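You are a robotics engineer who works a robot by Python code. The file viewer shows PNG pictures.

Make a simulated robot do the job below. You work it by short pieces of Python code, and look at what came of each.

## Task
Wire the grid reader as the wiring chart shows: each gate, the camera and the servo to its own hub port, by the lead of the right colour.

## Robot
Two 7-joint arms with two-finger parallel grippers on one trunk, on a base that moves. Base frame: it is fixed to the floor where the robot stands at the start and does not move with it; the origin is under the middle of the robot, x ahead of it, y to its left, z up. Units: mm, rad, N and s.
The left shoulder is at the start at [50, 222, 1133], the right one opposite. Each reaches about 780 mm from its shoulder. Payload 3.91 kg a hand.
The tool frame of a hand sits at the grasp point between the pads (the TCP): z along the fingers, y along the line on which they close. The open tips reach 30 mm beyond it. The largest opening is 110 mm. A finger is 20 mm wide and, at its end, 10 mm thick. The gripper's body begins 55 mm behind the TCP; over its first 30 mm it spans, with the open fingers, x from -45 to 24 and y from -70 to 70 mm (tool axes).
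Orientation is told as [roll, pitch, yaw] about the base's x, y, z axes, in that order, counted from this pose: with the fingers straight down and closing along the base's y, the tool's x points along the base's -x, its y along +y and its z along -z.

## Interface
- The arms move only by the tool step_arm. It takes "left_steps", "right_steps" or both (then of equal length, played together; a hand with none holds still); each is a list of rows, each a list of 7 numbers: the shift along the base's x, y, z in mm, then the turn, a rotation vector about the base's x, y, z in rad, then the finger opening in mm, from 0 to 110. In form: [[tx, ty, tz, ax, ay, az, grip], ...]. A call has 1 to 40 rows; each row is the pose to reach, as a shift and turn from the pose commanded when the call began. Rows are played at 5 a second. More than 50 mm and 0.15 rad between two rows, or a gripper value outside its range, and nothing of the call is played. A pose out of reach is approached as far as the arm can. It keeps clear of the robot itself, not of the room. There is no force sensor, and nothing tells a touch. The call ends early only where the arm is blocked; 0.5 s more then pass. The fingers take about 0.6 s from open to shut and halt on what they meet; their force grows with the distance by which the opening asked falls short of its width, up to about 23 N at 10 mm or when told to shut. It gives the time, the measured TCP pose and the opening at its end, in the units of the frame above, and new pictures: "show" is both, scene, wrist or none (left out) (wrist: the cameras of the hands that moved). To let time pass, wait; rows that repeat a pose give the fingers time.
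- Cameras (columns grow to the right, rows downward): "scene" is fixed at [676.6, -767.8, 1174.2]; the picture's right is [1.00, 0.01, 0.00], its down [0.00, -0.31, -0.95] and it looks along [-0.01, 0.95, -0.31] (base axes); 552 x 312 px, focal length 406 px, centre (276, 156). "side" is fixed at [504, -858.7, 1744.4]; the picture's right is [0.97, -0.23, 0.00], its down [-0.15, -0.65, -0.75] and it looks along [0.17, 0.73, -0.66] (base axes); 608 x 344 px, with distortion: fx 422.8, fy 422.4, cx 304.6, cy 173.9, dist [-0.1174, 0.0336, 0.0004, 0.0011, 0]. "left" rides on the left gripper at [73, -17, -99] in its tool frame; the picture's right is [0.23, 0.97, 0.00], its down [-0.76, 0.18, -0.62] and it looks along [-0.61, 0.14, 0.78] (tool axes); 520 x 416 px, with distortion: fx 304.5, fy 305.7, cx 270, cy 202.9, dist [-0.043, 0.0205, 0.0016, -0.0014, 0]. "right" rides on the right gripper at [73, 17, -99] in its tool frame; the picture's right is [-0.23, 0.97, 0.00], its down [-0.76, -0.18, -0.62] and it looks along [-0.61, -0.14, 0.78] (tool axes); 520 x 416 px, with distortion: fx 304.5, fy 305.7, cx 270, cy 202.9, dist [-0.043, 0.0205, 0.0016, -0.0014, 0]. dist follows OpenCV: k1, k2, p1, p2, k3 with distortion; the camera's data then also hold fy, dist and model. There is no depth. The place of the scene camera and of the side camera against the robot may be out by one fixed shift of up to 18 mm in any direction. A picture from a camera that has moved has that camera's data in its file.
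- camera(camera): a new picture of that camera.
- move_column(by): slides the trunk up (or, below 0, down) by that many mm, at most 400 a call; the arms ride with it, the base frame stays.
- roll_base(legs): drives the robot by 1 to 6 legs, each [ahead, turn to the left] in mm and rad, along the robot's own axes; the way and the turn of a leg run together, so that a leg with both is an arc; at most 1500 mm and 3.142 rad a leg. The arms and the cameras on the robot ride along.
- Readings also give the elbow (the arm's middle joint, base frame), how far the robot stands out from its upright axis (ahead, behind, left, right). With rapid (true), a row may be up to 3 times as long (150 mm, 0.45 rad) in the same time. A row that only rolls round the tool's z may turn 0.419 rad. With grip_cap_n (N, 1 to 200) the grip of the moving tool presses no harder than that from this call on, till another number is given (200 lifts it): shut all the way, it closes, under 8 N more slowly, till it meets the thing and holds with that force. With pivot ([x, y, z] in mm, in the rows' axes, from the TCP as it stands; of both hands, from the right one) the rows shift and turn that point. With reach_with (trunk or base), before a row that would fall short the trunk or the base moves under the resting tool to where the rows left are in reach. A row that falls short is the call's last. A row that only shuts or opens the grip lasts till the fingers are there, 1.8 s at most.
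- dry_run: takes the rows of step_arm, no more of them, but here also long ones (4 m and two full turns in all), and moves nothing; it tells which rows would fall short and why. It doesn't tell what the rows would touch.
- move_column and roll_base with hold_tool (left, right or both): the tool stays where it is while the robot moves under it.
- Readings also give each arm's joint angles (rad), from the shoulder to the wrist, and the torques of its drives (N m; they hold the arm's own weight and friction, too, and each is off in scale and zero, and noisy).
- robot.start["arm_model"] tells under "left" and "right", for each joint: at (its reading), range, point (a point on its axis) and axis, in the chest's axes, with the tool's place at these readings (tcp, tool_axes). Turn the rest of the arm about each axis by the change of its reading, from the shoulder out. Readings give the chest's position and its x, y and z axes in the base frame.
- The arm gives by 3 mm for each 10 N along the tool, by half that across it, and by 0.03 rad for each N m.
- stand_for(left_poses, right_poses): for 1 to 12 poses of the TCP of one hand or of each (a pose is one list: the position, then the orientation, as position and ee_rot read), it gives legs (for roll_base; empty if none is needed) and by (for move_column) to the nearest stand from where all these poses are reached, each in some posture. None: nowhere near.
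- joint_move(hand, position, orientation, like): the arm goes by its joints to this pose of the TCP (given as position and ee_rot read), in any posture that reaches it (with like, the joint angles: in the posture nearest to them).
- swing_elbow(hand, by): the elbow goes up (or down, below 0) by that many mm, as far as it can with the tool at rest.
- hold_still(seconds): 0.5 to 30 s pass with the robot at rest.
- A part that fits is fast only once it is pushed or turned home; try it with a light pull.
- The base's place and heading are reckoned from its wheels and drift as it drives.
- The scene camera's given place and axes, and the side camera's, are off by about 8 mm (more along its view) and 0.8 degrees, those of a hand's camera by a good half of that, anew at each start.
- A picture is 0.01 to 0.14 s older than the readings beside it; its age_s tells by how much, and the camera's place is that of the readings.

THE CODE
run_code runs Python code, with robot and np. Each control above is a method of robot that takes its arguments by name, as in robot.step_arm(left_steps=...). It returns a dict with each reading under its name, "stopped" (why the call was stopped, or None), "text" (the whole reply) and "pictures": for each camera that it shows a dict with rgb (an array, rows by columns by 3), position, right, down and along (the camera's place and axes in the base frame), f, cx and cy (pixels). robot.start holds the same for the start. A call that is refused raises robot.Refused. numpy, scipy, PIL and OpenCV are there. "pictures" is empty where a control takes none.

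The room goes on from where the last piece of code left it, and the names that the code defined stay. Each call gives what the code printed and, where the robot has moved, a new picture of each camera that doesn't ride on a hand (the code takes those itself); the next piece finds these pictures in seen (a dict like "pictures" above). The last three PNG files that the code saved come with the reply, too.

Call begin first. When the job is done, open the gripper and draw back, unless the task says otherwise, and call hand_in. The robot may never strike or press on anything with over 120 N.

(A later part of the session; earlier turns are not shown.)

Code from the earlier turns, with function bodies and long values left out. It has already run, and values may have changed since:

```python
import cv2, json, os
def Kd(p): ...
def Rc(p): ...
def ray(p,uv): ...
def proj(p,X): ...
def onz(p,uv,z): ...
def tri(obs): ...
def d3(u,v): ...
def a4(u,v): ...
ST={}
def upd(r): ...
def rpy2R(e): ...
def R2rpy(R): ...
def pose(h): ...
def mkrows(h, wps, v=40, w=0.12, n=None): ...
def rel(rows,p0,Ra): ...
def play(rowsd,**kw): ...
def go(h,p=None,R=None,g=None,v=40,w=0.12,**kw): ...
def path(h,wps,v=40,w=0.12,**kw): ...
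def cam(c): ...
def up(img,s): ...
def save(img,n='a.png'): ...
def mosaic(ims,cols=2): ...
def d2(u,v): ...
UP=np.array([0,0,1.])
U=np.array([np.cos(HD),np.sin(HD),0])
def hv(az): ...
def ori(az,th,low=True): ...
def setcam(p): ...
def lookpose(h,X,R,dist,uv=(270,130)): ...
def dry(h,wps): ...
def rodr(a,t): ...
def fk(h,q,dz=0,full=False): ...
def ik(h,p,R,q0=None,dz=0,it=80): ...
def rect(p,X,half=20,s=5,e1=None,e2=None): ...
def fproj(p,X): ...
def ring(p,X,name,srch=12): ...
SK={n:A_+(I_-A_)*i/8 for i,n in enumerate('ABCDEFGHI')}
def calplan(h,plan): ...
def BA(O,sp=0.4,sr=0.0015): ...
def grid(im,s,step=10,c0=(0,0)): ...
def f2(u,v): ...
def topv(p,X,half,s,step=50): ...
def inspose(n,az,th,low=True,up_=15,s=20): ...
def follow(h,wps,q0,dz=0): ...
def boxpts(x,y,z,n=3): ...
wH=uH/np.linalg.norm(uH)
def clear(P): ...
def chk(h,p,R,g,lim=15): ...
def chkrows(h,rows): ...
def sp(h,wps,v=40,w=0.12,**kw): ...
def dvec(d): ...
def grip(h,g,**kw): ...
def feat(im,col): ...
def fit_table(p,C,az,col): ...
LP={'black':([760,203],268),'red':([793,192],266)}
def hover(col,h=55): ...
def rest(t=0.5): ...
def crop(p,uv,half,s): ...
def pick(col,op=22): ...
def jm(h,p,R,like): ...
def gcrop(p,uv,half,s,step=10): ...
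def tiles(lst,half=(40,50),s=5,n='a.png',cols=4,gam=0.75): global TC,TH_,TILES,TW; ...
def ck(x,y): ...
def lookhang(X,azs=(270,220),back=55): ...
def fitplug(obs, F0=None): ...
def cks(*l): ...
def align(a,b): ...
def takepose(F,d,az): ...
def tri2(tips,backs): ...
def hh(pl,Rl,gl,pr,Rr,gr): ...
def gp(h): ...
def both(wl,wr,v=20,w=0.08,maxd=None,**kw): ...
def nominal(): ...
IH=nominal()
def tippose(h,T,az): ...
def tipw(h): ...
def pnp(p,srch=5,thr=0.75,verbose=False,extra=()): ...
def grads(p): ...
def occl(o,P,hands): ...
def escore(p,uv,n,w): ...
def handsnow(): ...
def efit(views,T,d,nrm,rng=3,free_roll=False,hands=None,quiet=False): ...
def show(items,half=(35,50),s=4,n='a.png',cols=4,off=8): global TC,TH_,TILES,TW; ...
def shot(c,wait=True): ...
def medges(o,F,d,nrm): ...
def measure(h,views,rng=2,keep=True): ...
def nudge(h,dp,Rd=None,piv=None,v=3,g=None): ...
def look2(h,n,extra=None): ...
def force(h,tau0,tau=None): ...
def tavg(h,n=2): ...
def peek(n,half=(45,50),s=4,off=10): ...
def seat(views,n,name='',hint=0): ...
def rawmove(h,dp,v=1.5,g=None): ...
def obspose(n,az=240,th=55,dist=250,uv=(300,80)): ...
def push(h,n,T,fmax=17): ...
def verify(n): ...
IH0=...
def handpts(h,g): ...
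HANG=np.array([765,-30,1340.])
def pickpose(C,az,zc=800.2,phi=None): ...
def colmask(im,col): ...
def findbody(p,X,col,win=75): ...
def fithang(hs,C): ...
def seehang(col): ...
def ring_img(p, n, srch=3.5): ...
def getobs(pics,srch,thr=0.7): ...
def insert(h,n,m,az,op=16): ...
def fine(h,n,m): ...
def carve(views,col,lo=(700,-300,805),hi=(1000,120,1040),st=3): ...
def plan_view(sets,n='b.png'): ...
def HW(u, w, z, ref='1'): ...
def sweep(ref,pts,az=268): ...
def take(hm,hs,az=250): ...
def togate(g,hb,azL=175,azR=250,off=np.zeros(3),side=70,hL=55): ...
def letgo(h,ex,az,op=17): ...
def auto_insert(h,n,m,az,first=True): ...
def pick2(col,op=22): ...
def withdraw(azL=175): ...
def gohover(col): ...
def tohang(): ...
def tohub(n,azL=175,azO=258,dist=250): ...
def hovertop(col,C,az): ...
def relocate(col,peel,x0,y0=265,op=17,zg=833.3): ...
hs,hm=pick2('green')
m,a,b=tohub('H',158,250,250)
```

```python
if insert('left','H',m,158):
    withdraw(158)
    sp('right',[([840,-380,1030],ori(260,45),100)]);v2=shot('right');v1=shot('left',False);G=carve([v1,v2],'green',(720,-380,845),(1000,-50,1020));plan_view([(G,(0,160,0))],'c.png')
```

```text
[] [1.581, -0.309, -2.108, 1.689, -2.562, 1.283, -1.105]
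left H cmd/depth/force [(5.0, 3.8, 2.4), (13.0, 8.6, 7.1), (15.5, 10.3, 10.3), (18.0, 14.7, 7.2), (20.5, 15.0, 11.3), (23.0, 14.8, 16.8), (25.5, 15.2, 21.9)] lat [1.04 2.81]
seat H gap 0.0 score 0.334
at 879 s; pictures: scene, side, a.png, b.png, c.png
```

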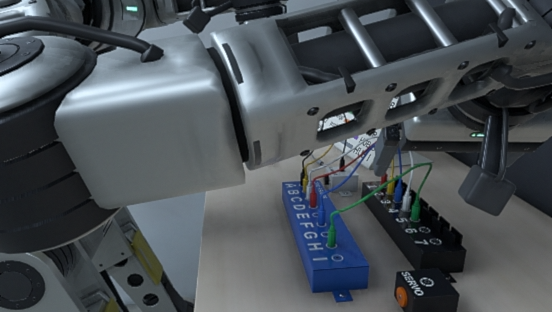

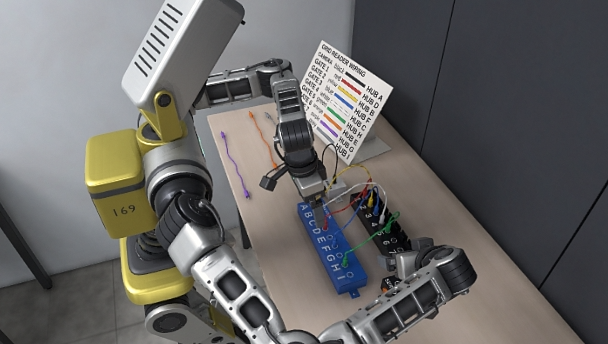

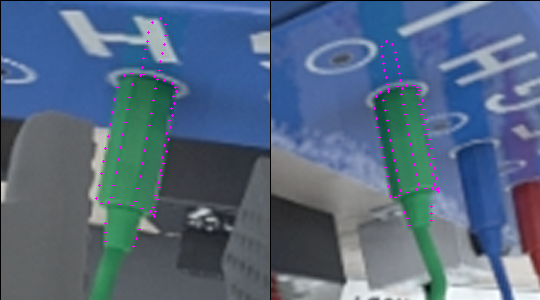

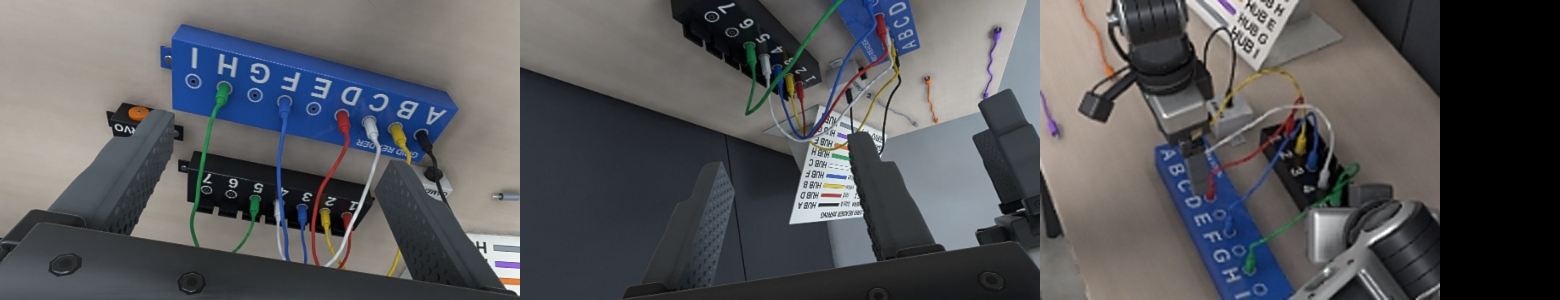

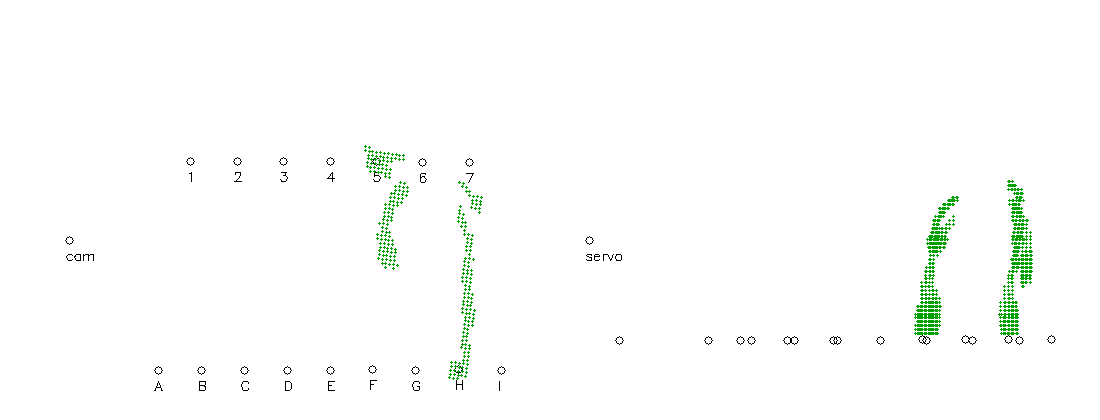

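```python
sp('left',[([660,-40,1110],None,100)])
x=sweep('5',[(110,-125,55),(105,-60,85),(95,28,92)])
grip('right',100);v1=shot('left');v2=shot('right');save(mosaic([v1['rgb'][:300],v2['rgb'][:300]]),'b.png')
sp('right',[([820,-380,1090],ori(250,45),60)],v=25)
gohover('orange')
```

```text
['tip-table:0.2']
orange C [657.37 226.62 805.5 ] az 271.1 q 102
at 903 s; pictures: scene, side, b.png, a.png
```

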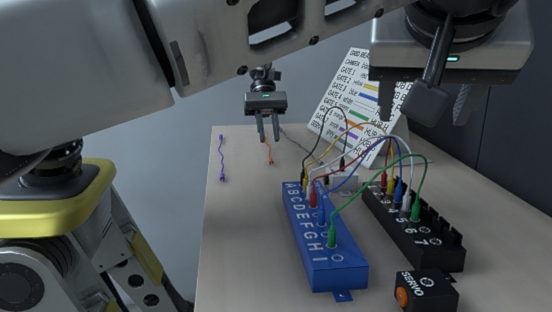

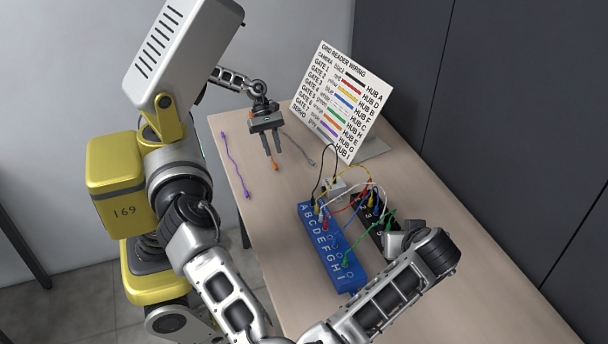

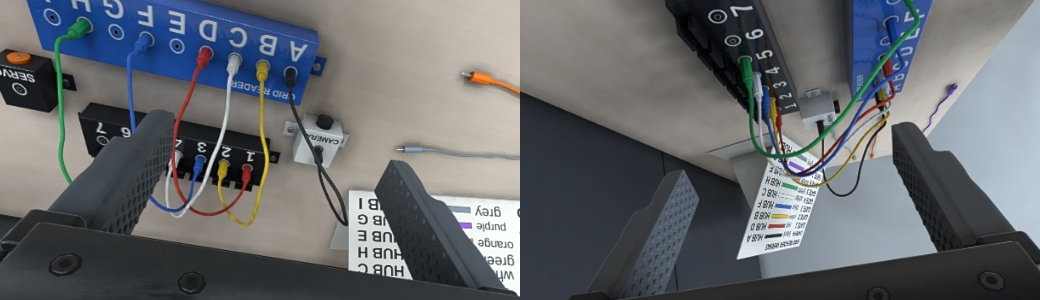

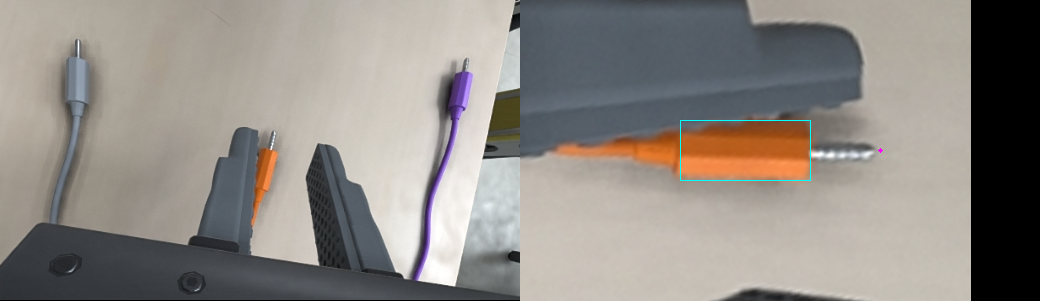

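```python
hs,hm=pick2('orange')
```

```text
err [-0.75 -0.22  1.19]
gap 11.2 11.2
Traceback (most recent call last):
  File "code94", line 2, in <module>
    hs,hm=pick2('orange')
          ~~~~~^^^^^^^^^^
  File "code69", line 5, in pick2
    tohang();return seehang(col)
    ~~~~~~^^
  File "code75", line 5, in tohang
    sp('left',[(q1,None,None),(q2,None,None),(q3,None,None),([720,230,1215],ori(175,0),None),([740,190,1260],ori(160,50),None),([750,170,1345],ori(160,50),None),(HANG,ori(160,50),None)],v=18,w=0.07)
    ~~^^^^^^^^^^^^^^^^^^^^^^^^^^^^^^^^^^^^^^^^^^^^^^^^^^^^^^^^^^^^^^^^^^^^^^^^^^^^^^^^^^^^^^^^^^^^^^^^^^^^^^^^^^^^^^^^^^^^^^^^^^^^^^^^^^^^^^^^^^^^^^^^^^^^^^^^^^^^^^^^^^^^^^^^^^^^^^^^^^^^^^^^^^^^^^^^
  File "code17", line 35, in sp
    if not t.startswith('every'): raise RuntimeError(t)
                                  ^^^^^^^^^^^^^^^^^^^^^
RuntimeError: left hand would fall short: row 12, 13, 14 (row 12: joint 3, 6 at its end (1 is at the shoulder); short by 7.0 mm and 0.0 rad; another posture of the arm reaches the last pose; with reach_with the robot looks for a place from which the rows are in reach)
at 909 s; pictures: scene, side, b.png
```

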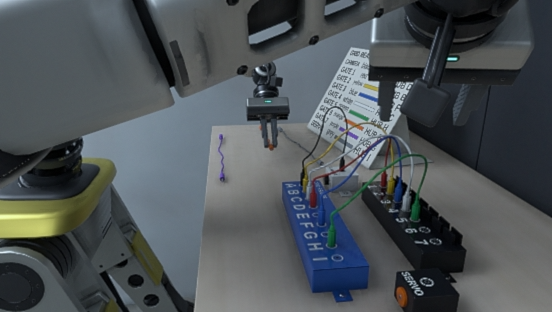

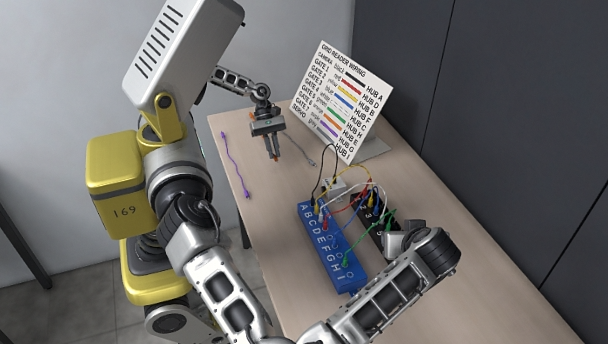

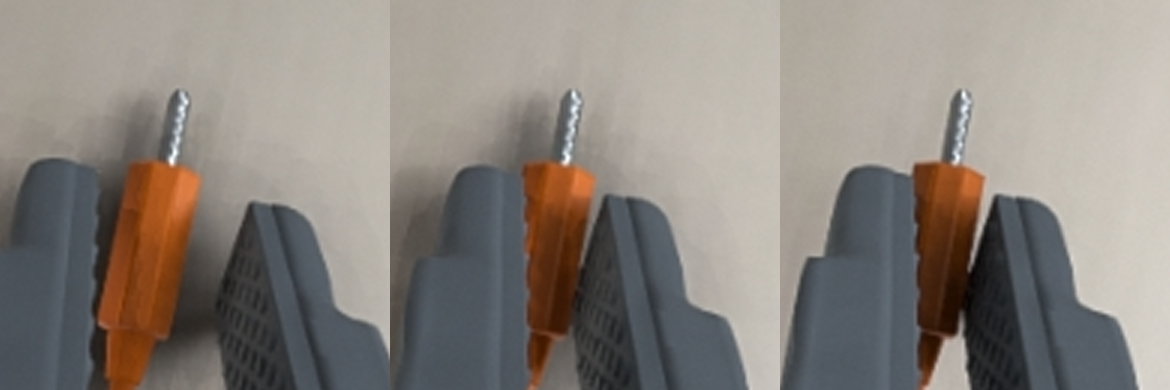

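```python
def tohang():
    p=pose('left')[0]
    sp('left',[([min(p[0]-5,755),p[1]+45,960],None,None),([min(p[0]-12,720),max(p[1],150)+70,1200],None,None),([720,230,1215],ori(175,0),None),([740,190,1260],ori(160,50),None),([750,170,1345],ori(160,50),None),(HANG,ori(160,50),None)],v=18,w=0.07)
    print(ST['left_joint angles'],ST['left_finger_gap'])
tohang();hs,hm=seehang('orange')
```

```text
[2.409, 0.475, -1.534, 1.73, -1.487, 1.354, -2.124] 11.2
[ 832.46  -30.77 1071.51] [1.2, 1.2] [-0.94  0.13  2.61]
fit score 0.388 d [-0.03 -0.04 -1.  ]
fit score 0.388 d [-0.03 -0.04 -1.  ]
tip [ 832.01  -30.26 1044.33]
at 935 s; pictures: scene, side, a.png
```

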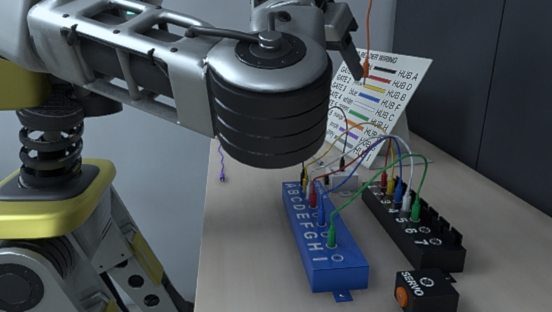

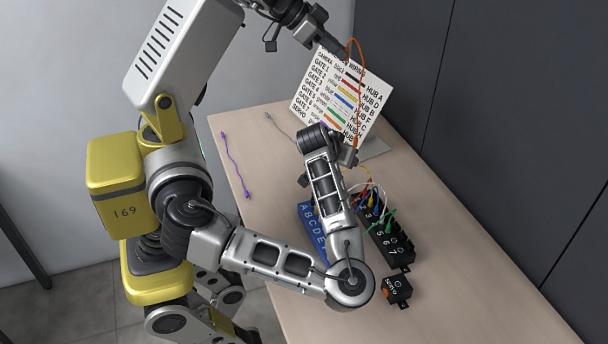

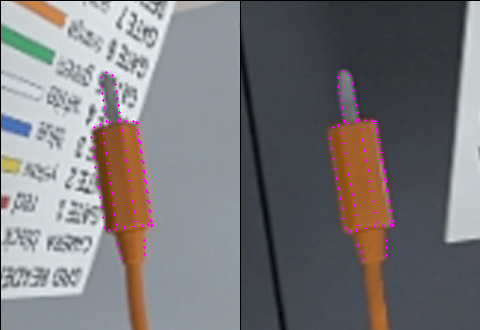

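```python
def togate(g,hb,azL=175,azR=250,off=np.zeros(3),side=58,hL=55):
    L=[tippose('left',SK[hb]+UP*z+off+U*u,azL) for z,u in((310,20),(130,0),(90,0),(hL,0),(hL,0))]
    Rr=[tippose('right',SK[g]+UP*z-wH*w,azR) for z,w in((190,side),(35,side),(27,0),(20,0),(10,0))]
    both(L,Rr,v=12)
    a=pnp(shot('left'),verbose=True);b=pnp(shot('right',False),verbose=True);m=measure('right',[a,b],3.5);print('tip-socket',m[0]-SK[g],'d',m[1].round(3))
    show([(a,*m),(b,*m)],half=(35,40),s=5,off=10);save(mosaic([a['rgb'][:280],b['rgb'][:280]]),'b.png');return m,a,b
take(hm,hs,255);os.remove('c.png');m,a,b=togate('6','E',160,260)
```

```text
gap 11.2
left rings 6 d [-0.03  0.01 -0.1 ] rms 0.0
right rings 67 d [-0.95  0.17 -0.01] rms 0.04
right in hand [22.73  0.27 49.6 ] ang 45.0 dy 0.005 was [23.1  0.  49.4]
tip-socket [-0.37  1.71  9.41] d [-0.01 -0.   -1.  ]
at 951 s; pictures: scene, side, a.png, b.png
```

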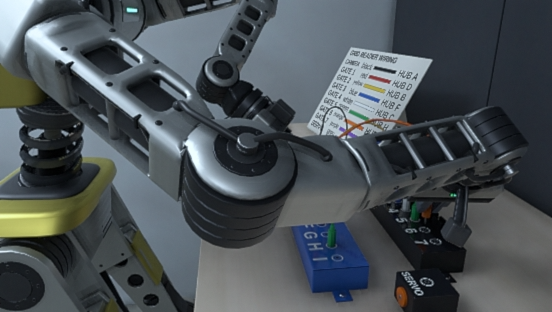

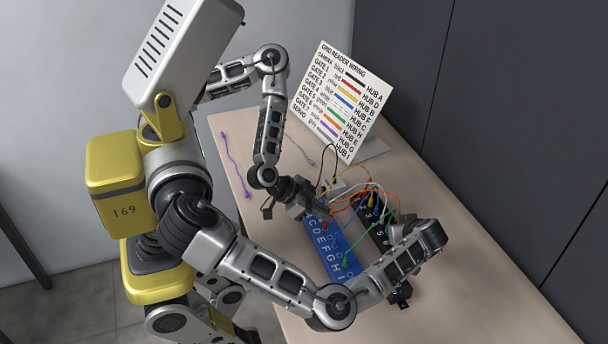

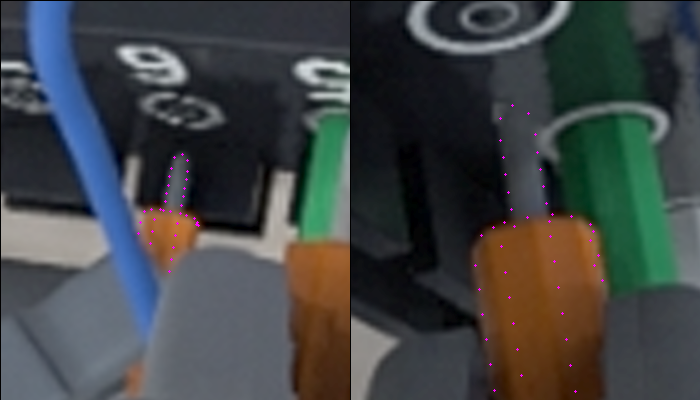

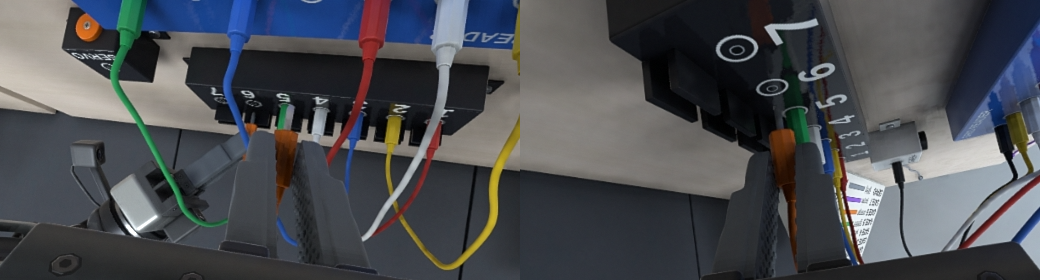

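```python
ok=auto_insert('right','6',m,260)
```

```text
left rings 6 d [-0.05  0.06 -0.16] rms 0.01
right rings 67 d [0.79 0.15 0.05] rms 0.03
right in hand [22.58  0.06 49.2 ] ang 45.2 dy -0.004 was [22.73  0.27 49.6 ]
tip-socket [0.03 0.14 3.21] d [ 0. -0. -1.]
['tip-fin:0.4'] [0.927, 0.628, -0.885, 1.161, 1.714, -1.229, -1.173]
right 6 cmd/depth/force [(5.0, 3.7, 2.8), (13.0, 9.3, 7.9), (15.5, 9.3, 10.0), (18.0, 13.6, 9.2), (20.5, 14.3, 11.1), (23.0, 14.4, 15.5), (25.5, 14.5, 18.2)] lat [-3.78 -2.48]
seat 6 gap 0.25 score 0.332
at 969 s; pictures: scene, side, c.png, a.png
```

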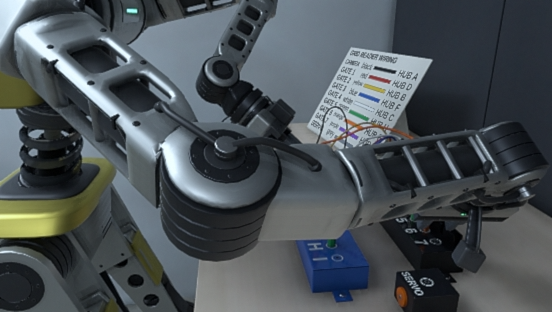

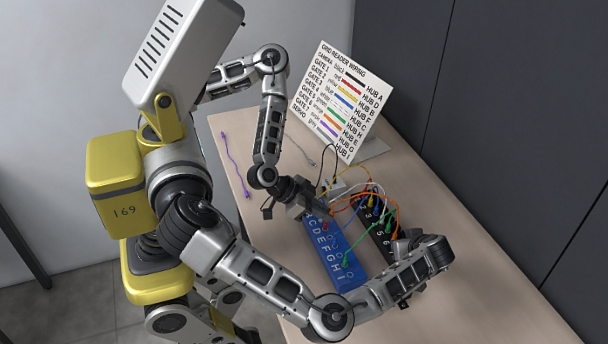

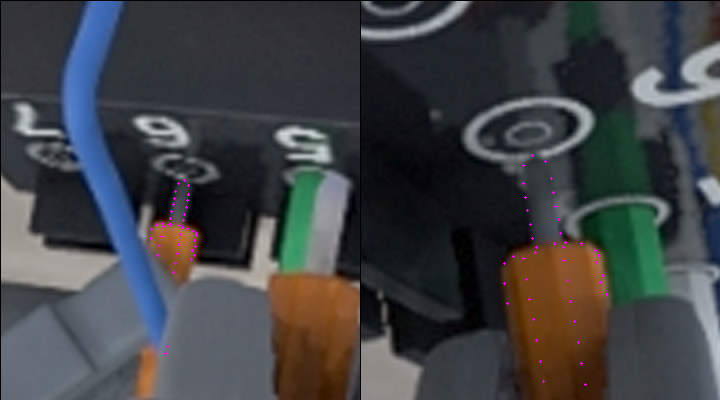

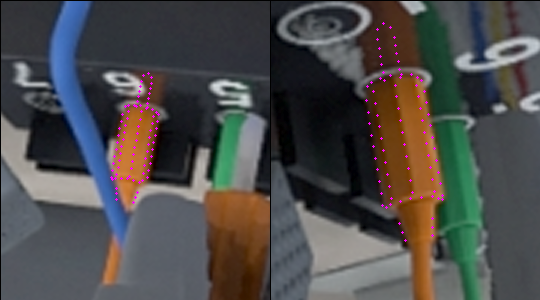

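```python
m,a,b=tohub('E',175,246,285);print(ST['left_joint angles'])
```

```text
left rings EGs d [-0.11 -0.08 -0.62] rms 0.05
right rings EGI7 d [-0.47 -0.04  0.35] rms 0.07
left in hand [17.86  0.06 47.15] ang 50.0 dy 0.006 was [21.   0.  47.5]
tip-socket [ 1.54  0.42 12.09] d [ 0.01  0.01 -1.  ]
left rings EG d [-0.5  -1.66 -0.77] rms 0.04
right rings EGI7 d [-0.51 -0.01  0.31] rms 0.07
left in hand [18.1   0.02 47.16] ang 50.2 dy 0.005 was [17.86  0.06 47.15]
tip-socket [-0.3   0.45  3.14] d [ 0.01  0.01 -1.  ]
[1.621, -0.213, -2.183, 1.887, -2.491, 1.503, -0.817]
at 978 s; pictures: scene, side, b.png, a.png
```

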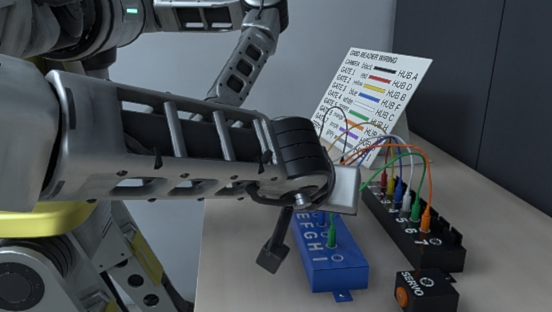

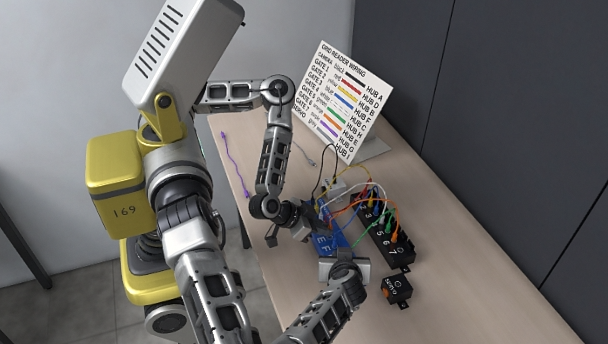

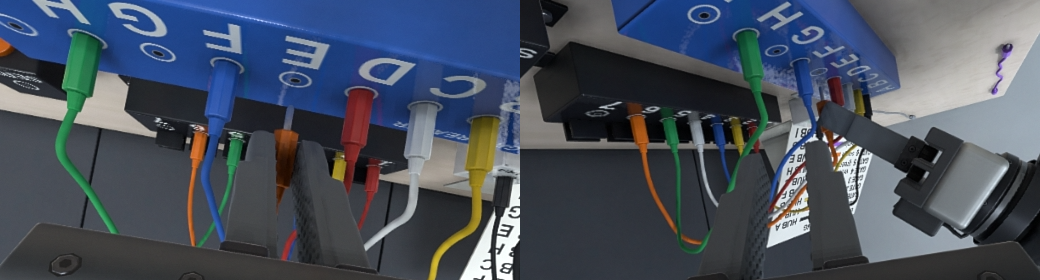

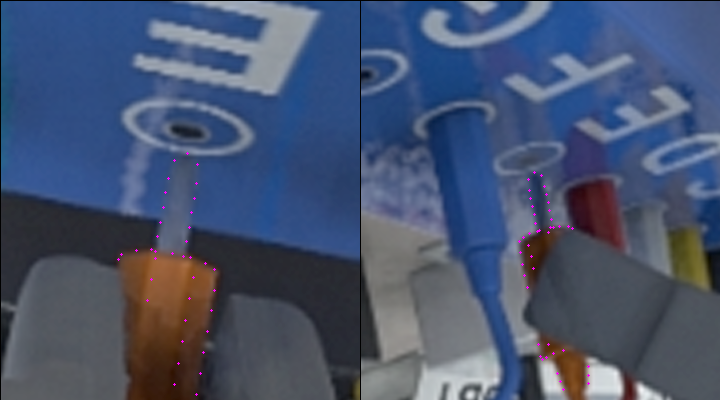

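```python
if insert('left','E',m,175):
    withdraw(175);os.replace('a.png','c.png')
    LP['purple']=([548,123],272);gohover('purple')
```

```text
['tip-hub:3.9'] [1.621, -0.213, -2.183, 1.887, -2.491, 1.503, -0.817]
left E cmd/depth/force [(5.0, 4.7, 3.3), (13.0, 10.3, 9.3), (15.5, 12.8, 9.3), (18.0, 14.7, 9.9), (20.5, 15.0, 15.7), (23.0, 16.1, 19.6)] lat [-1.92  3.02]
seat E gap 0.25 score 0.346
['tip-table:0.2']
purple C [545.42 116.35 805.5 ] az 269.9 q 148
at 1003 s; pictures: scene, side, c.png, b.png, a.png
```

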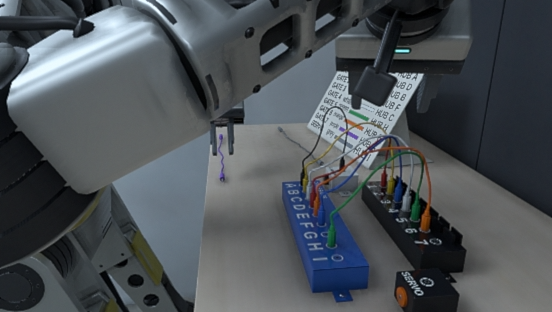

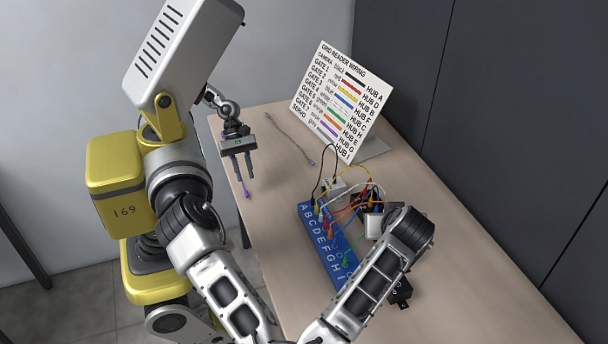

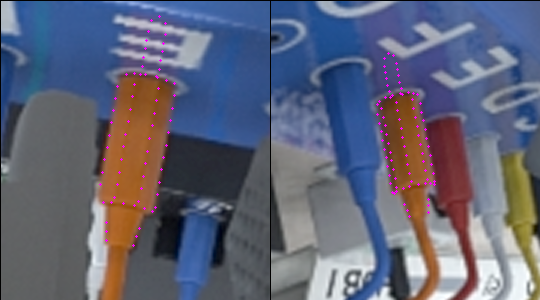

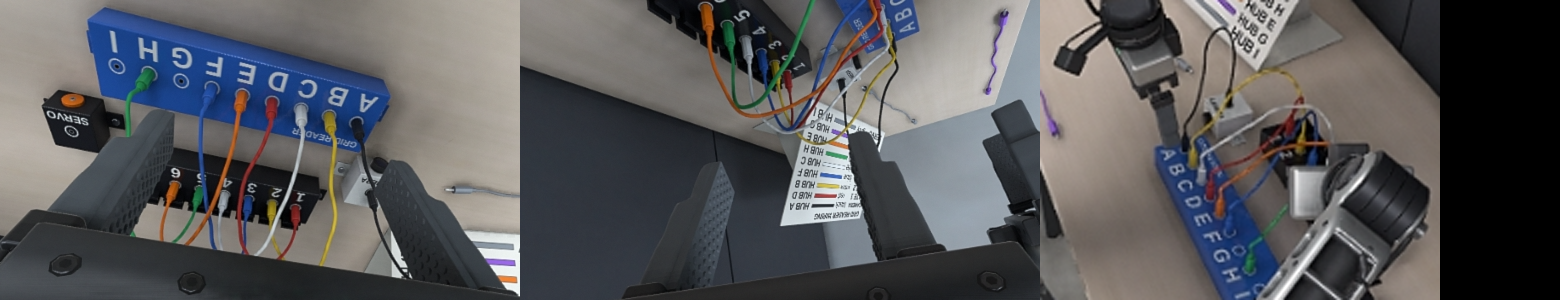

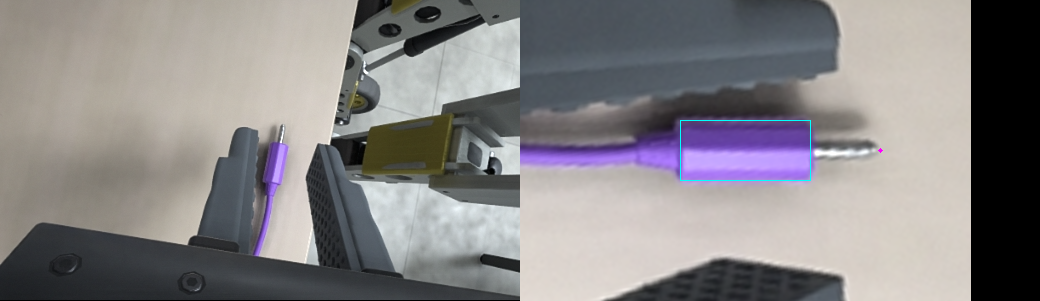

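```python
def tohang():
    p=pose('left')[0]
    sp('left',[([np.clip(p[0]-5,565,755),p[1]+45,960],None,None),([np.clip(p[0]-12,600,720),max(p[1],150)+70,1200],None,None),([720,230,1215],ori(175,0),None),([740,190,1260],ori(160,50),None),([750,170,1345],ori(160,50),None),(HANG,ori(160,50),None)],v=18,w=0.07)
    print(ST['left_joint angles'],ST['left_finger_gap'])
hs,hm=pick2('purple')
```

```text
err [0.82 0.4  0.89]
gap 11.1 11.0
[2.368, 0.473, -1.487, 1.733, -1.518, 1.391, -2.115] 11.0
[ 831.54  -24.84 1068.48] [0.8, 0.8] [-2.16  6.06 -0.22]
fit score 0.37 d [-0.02  0.03 -1.  ]
fit score 0.369 d [-0.03  0.03 -1.  ]
tip [ 830.87  -24.15 1041.57]
at 1034 s; pictures: scene, side, b.png, a.png
```

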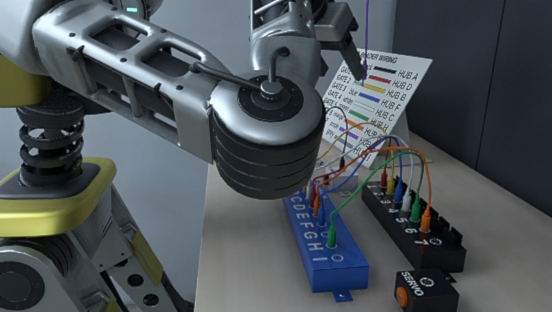

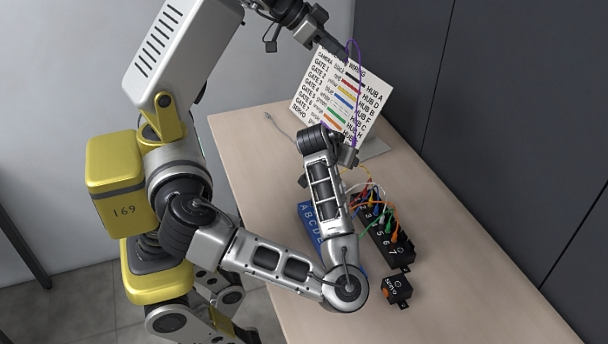

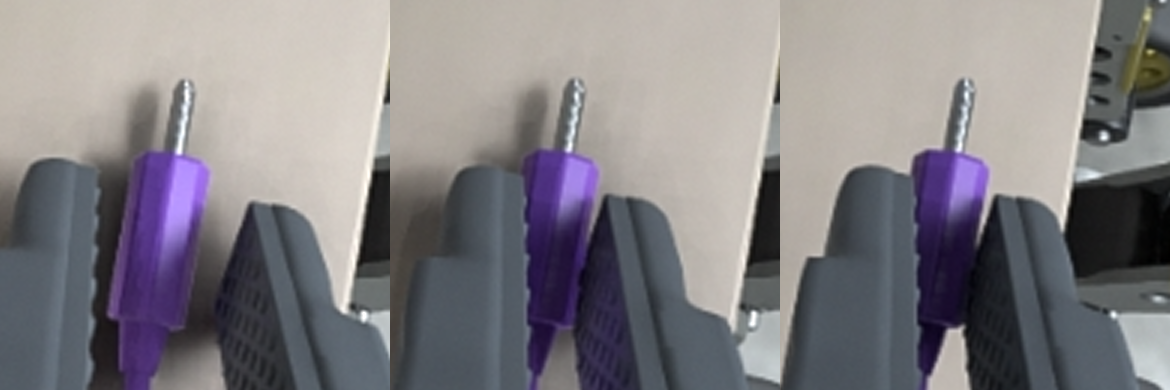

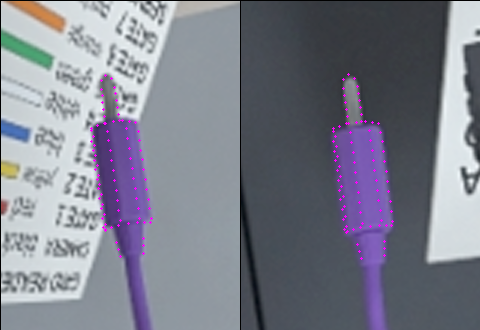

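```python
print(ST['right_elbow'],ST['right_joint angles'])
take(hm,hs,255);os.remove('c.png');m,a,b=togate('7','G',162,258);print(ST['right_elbow'],ST['right_joint angles'])
```

```text
[669.2, -445.8, 1072.0] [1.114, 0.597, -0.857, 2.238, 0.991, -1.531, 0.639]
gap 11.0
left rings 7s d [-1.17 -0.37  0.08] rms 0.09
right rings 7 d [-0.41  0.14  0.11] rms 0.01
right in hand [23.61  0.24 49.13] ang 46.1 dy -0.003 was [23.1  0.  49.4]
tip-socket [-1.33  0.45  9.84] d [-0.   -0.01 -1.  ]
[631.6, -464.7, 1017.6] [0.853, 0.646, -0.698, 1.173, 1.634, -1.332, -1.178]
at 1051 s; pictures: scene, side, a.png, b.png
```

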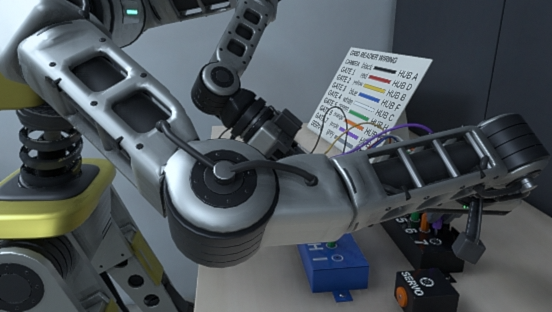

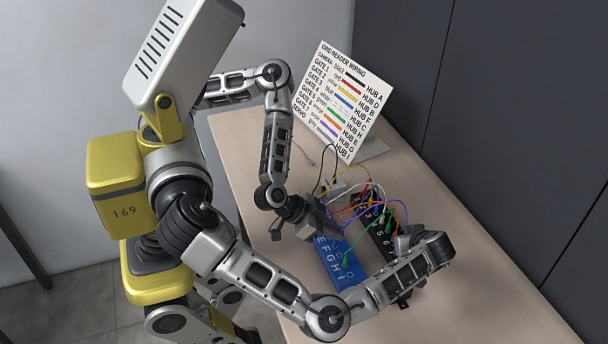

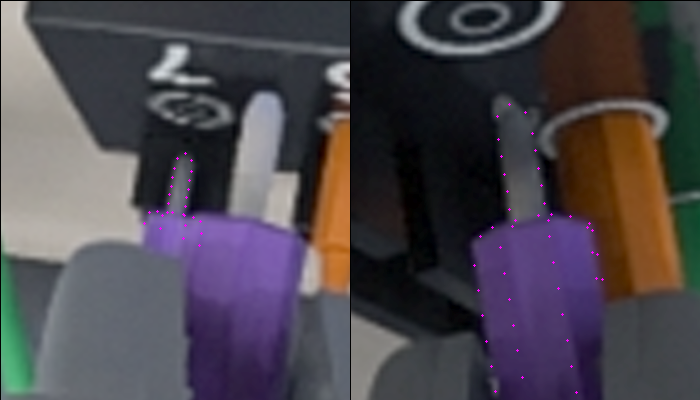

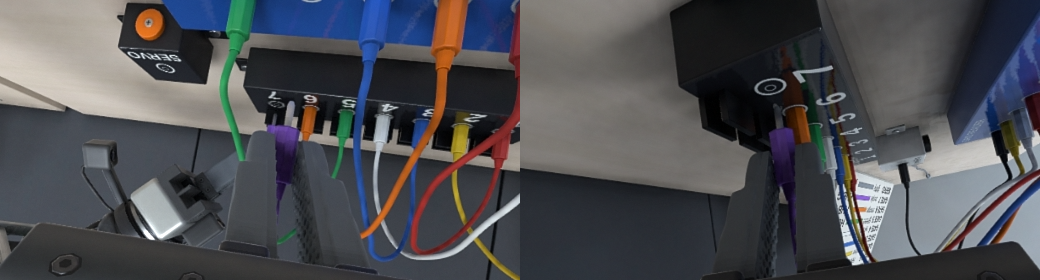

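```python
ok=auto_insert('right','7',m,258)
```

```text
left rings 7s d [-1.46 -0.65  0.12] rms 0.08
right rings 7 d [0.02 0.04 0.1 ] rms 0.0
right in hand [23.45  0.21 49.19] ang 45.8 dy -0.003 was [23.61  0.24 49.13]
tip-socket [ 0.46 -0.25  3.78] d [-0.   -0.01 -1.  ]
['tip-fin:-0.3'] [0.852, 0.637, -0.698, 1.148, 1.632, -1.328, -1.199]
right 7 cmd/depth/force [(5.0, 2.8, 2.9), (13.0, 9.4, 7.2), (15.5, 9.7, 9.4), (18.0, 12.3, 9.1), (20.5, 15.0, 9.7), (23.0, 15.2, 14.1), (25.5, 15.3, 17.5)] lat [-3.37 -2.31]
seat 7 gap -1.0 score 0.316
at 1069 s; pictures: scene, side, c.png, a.png
```

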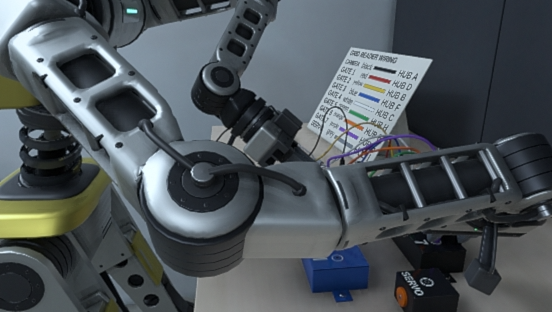

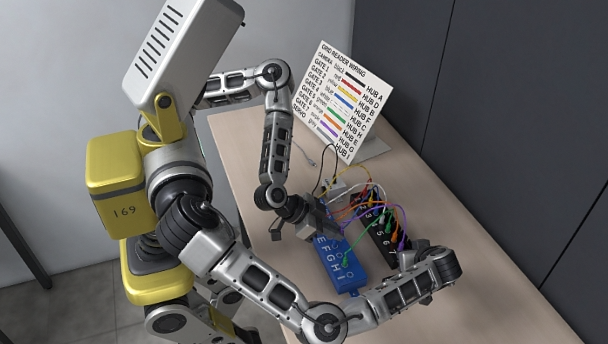

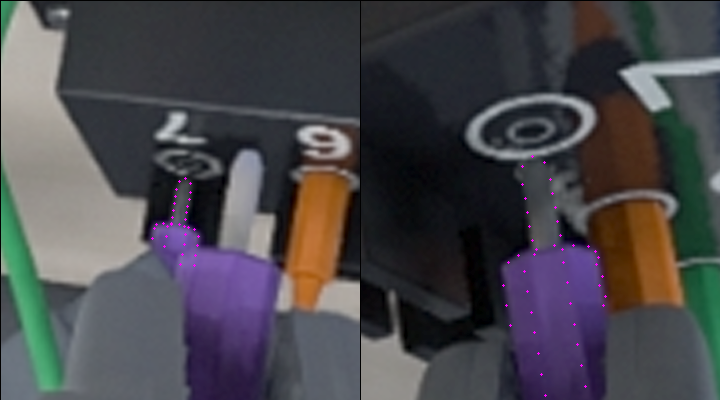

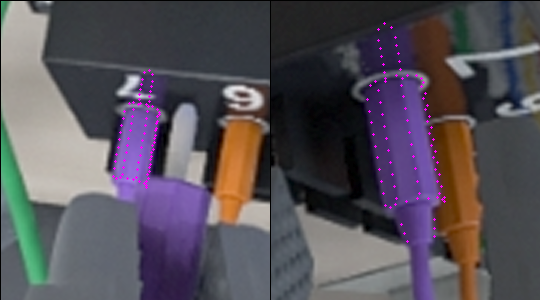

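```python
r=upd(robot.swing_elbow(hand='right',by=50));print(r['right_elbow'],r['stopped'])
m,a,b=tohub('G',168,245,270);print(ST['left_joint angles'],ST['right_elbow'])
```

```text
[630.9, -508.7, 1075.4] None
left rings GIs d [ 0.47  0.26 -0.02] rms 0.04
right rings Is d [-0.94 -0.49 -0.71] rms 0.02
left in hand [19.86 -0.08 47.26] ang 50.2 dy -0.002 was [21.   0.  47.5]
tip-socket [ 0.58 -0.35  9.87] d [-0. -0. -1.]
left rings GIs d [-0.44 -0.4   0.67] rms 0.04
right rings GIs d [-0.98 -0.6  -0.63] rms 0.07
left in hand [19.98 -0.03 46.99] ang 49.8 dy 0.0 was [19.86 -0.08 47.26]
tip-socket [ 0.59 -0.04  3.24] d [ 0.01 -0.   -1.  ]
[1.581, -0.312, -2.124, 1.712, -2.494, 1.41, -0.981] [467.5, -617.7, 1167.7]
at 1078 s; pictures: scene, side, b.png, a.png
```

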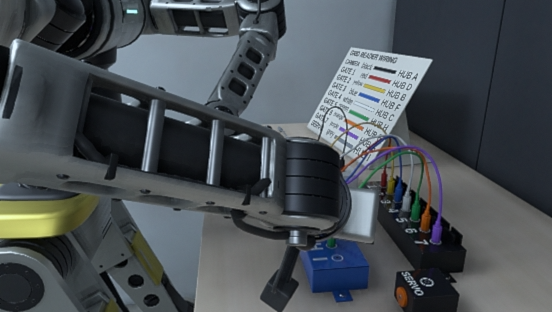

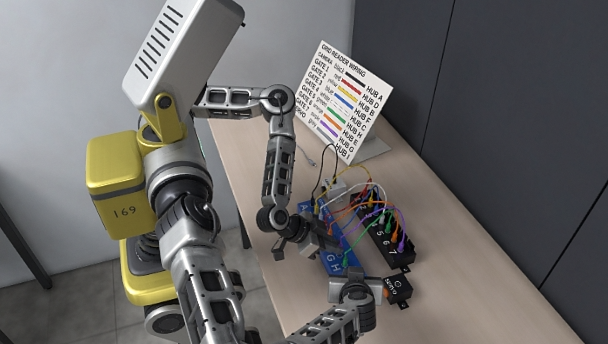

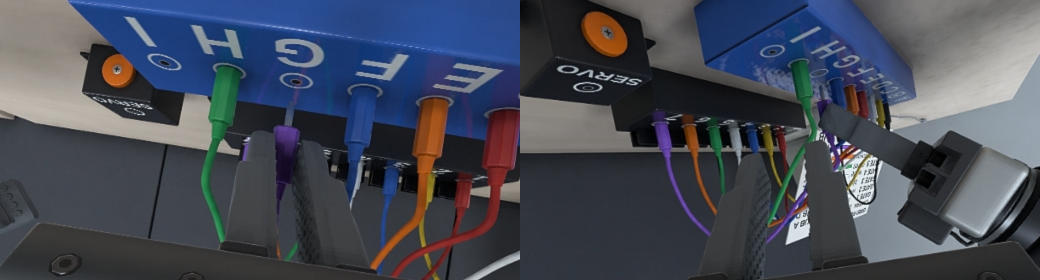

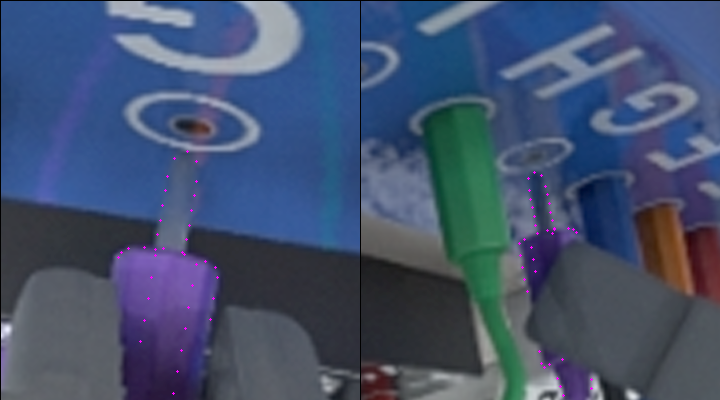

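```python
if insert('left','G',m,168):
    withdraw(168);os.replace('a.png','c.png')
    gohover('grey')
```

```text
['tip-hub:3.9'] [1.581, -0.312, -2.124, 1.712, -2.494, 1.41, -0.981]
left G cmd/depth/force [(5.0, 3.1, 2.7), (13.0, 8.4, 8.6), (15.5, 10.3, 7.9), (18.0, 14.6, 8.6), (20.5, 14.8, 14.1), (23.0, 15.0, 18.6)] lat [0.07 2.84]
seat G gap 0.25 score 0.292
['tip-table:0.2']
grey C [783.86 222.25 805.5 ] az 284.2 q 135
at 1104 s; pictures: scene, side, c.png, b.png, a.png
```

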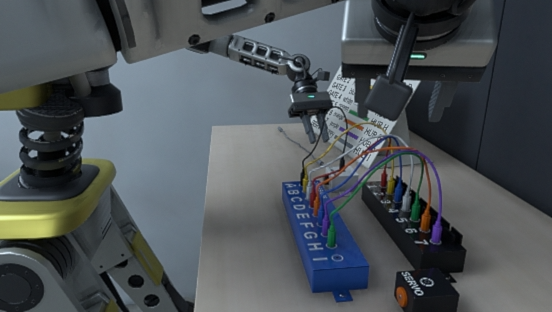

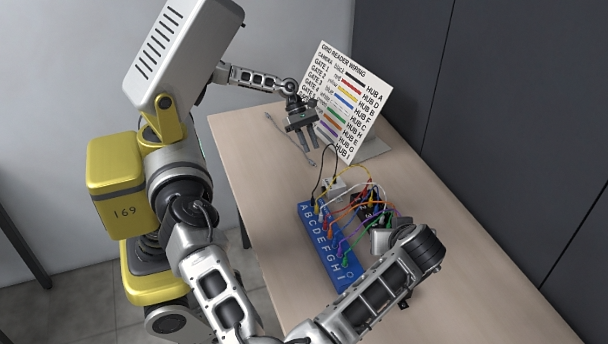

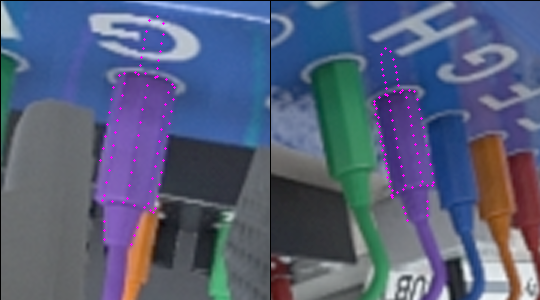

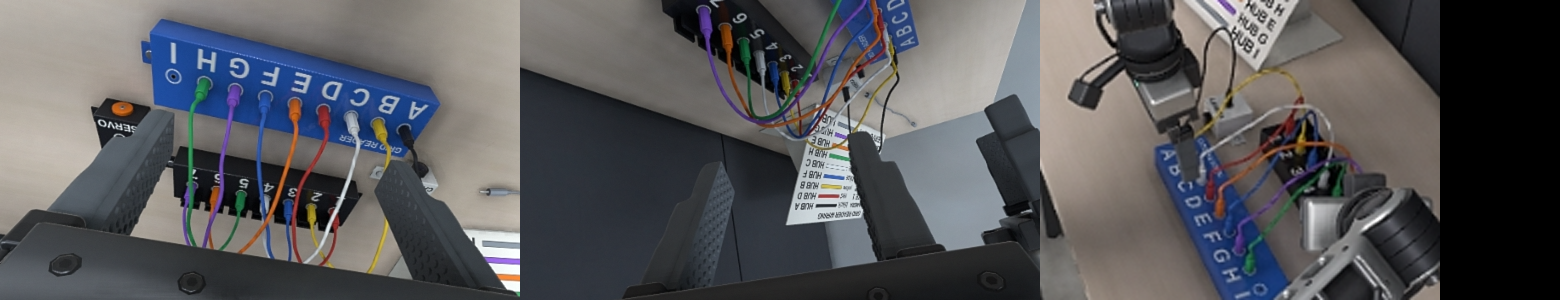

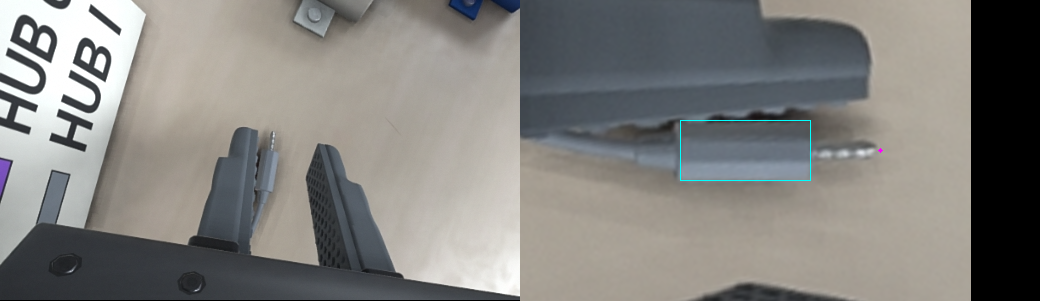

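```python
C,az=LP['grey'];LP['grey']=(C-hv(az)*0.5,az-2)
hs,hm=pick2('grey')
```

```text
err [ 0.45 -0.69  0.79]
gap 11.0 11.0
[2.36, 0.476, -1.478, 1.74, -1.531, 1.396, -2.115] 10.9
at 1137 s; pictures: scene, side, b.png, a.png
```

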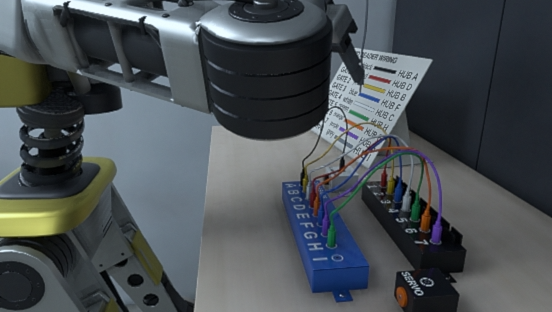

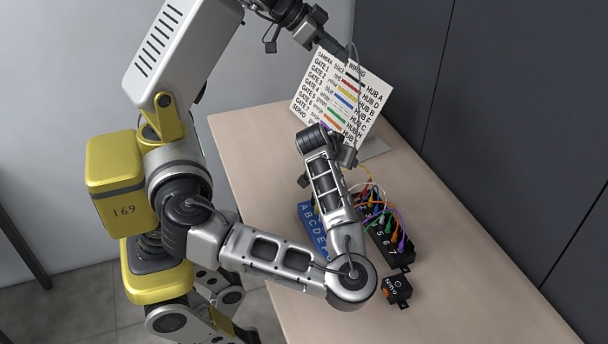

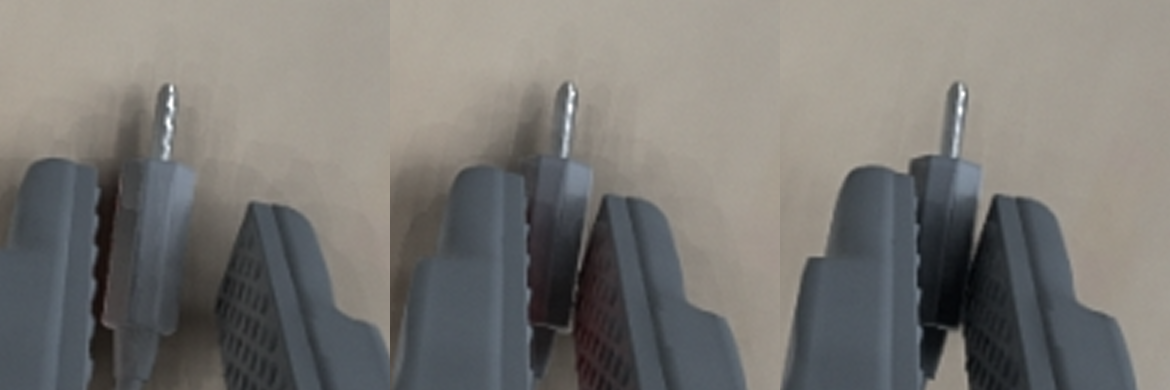

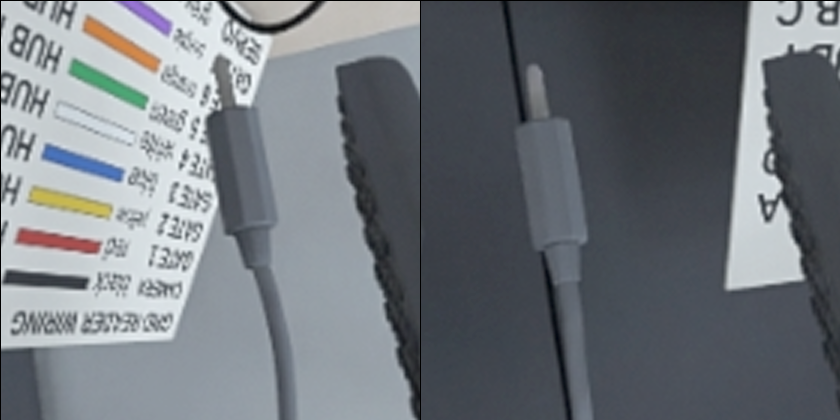

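```python
C,e=tri([ck(242,170),ck(551,184)]);print(C,e);hm=fithang(hs,C);os.replace('a.png','d.png')
take(hm,hs,255);os.remove('c.png');m,a,b=togate('servo','I',150,260,side=15)
```

```text
[ 824.29  -60.07 1063.96] [1.4, 1.3]
fit score 0.34 d [ 0.01  0.01 -1.  ]
fit score 0.339 d [ 0.01  0.01 -1.  ]
tip [ 825.15  -59.3  1038.08]
off right [-0.97 -2.65 -1.19] 0.004
gap 11.1
left rings s d [-0.13  0.18 -0.59] rms 0.02
right rings Is d [-0.22  0.04 -0.46] rms 0.01
right in hand [26.22  0.33 49.57] ang 42.9 dy 0.023 was [23.1  0.  49.4]
tip-socket [-0.11 -1.77  7.4 ] d [-0.02  0.04 -1.  ]
at 1154 s; pictures: scene, side, d.png, a.png, b.png
```

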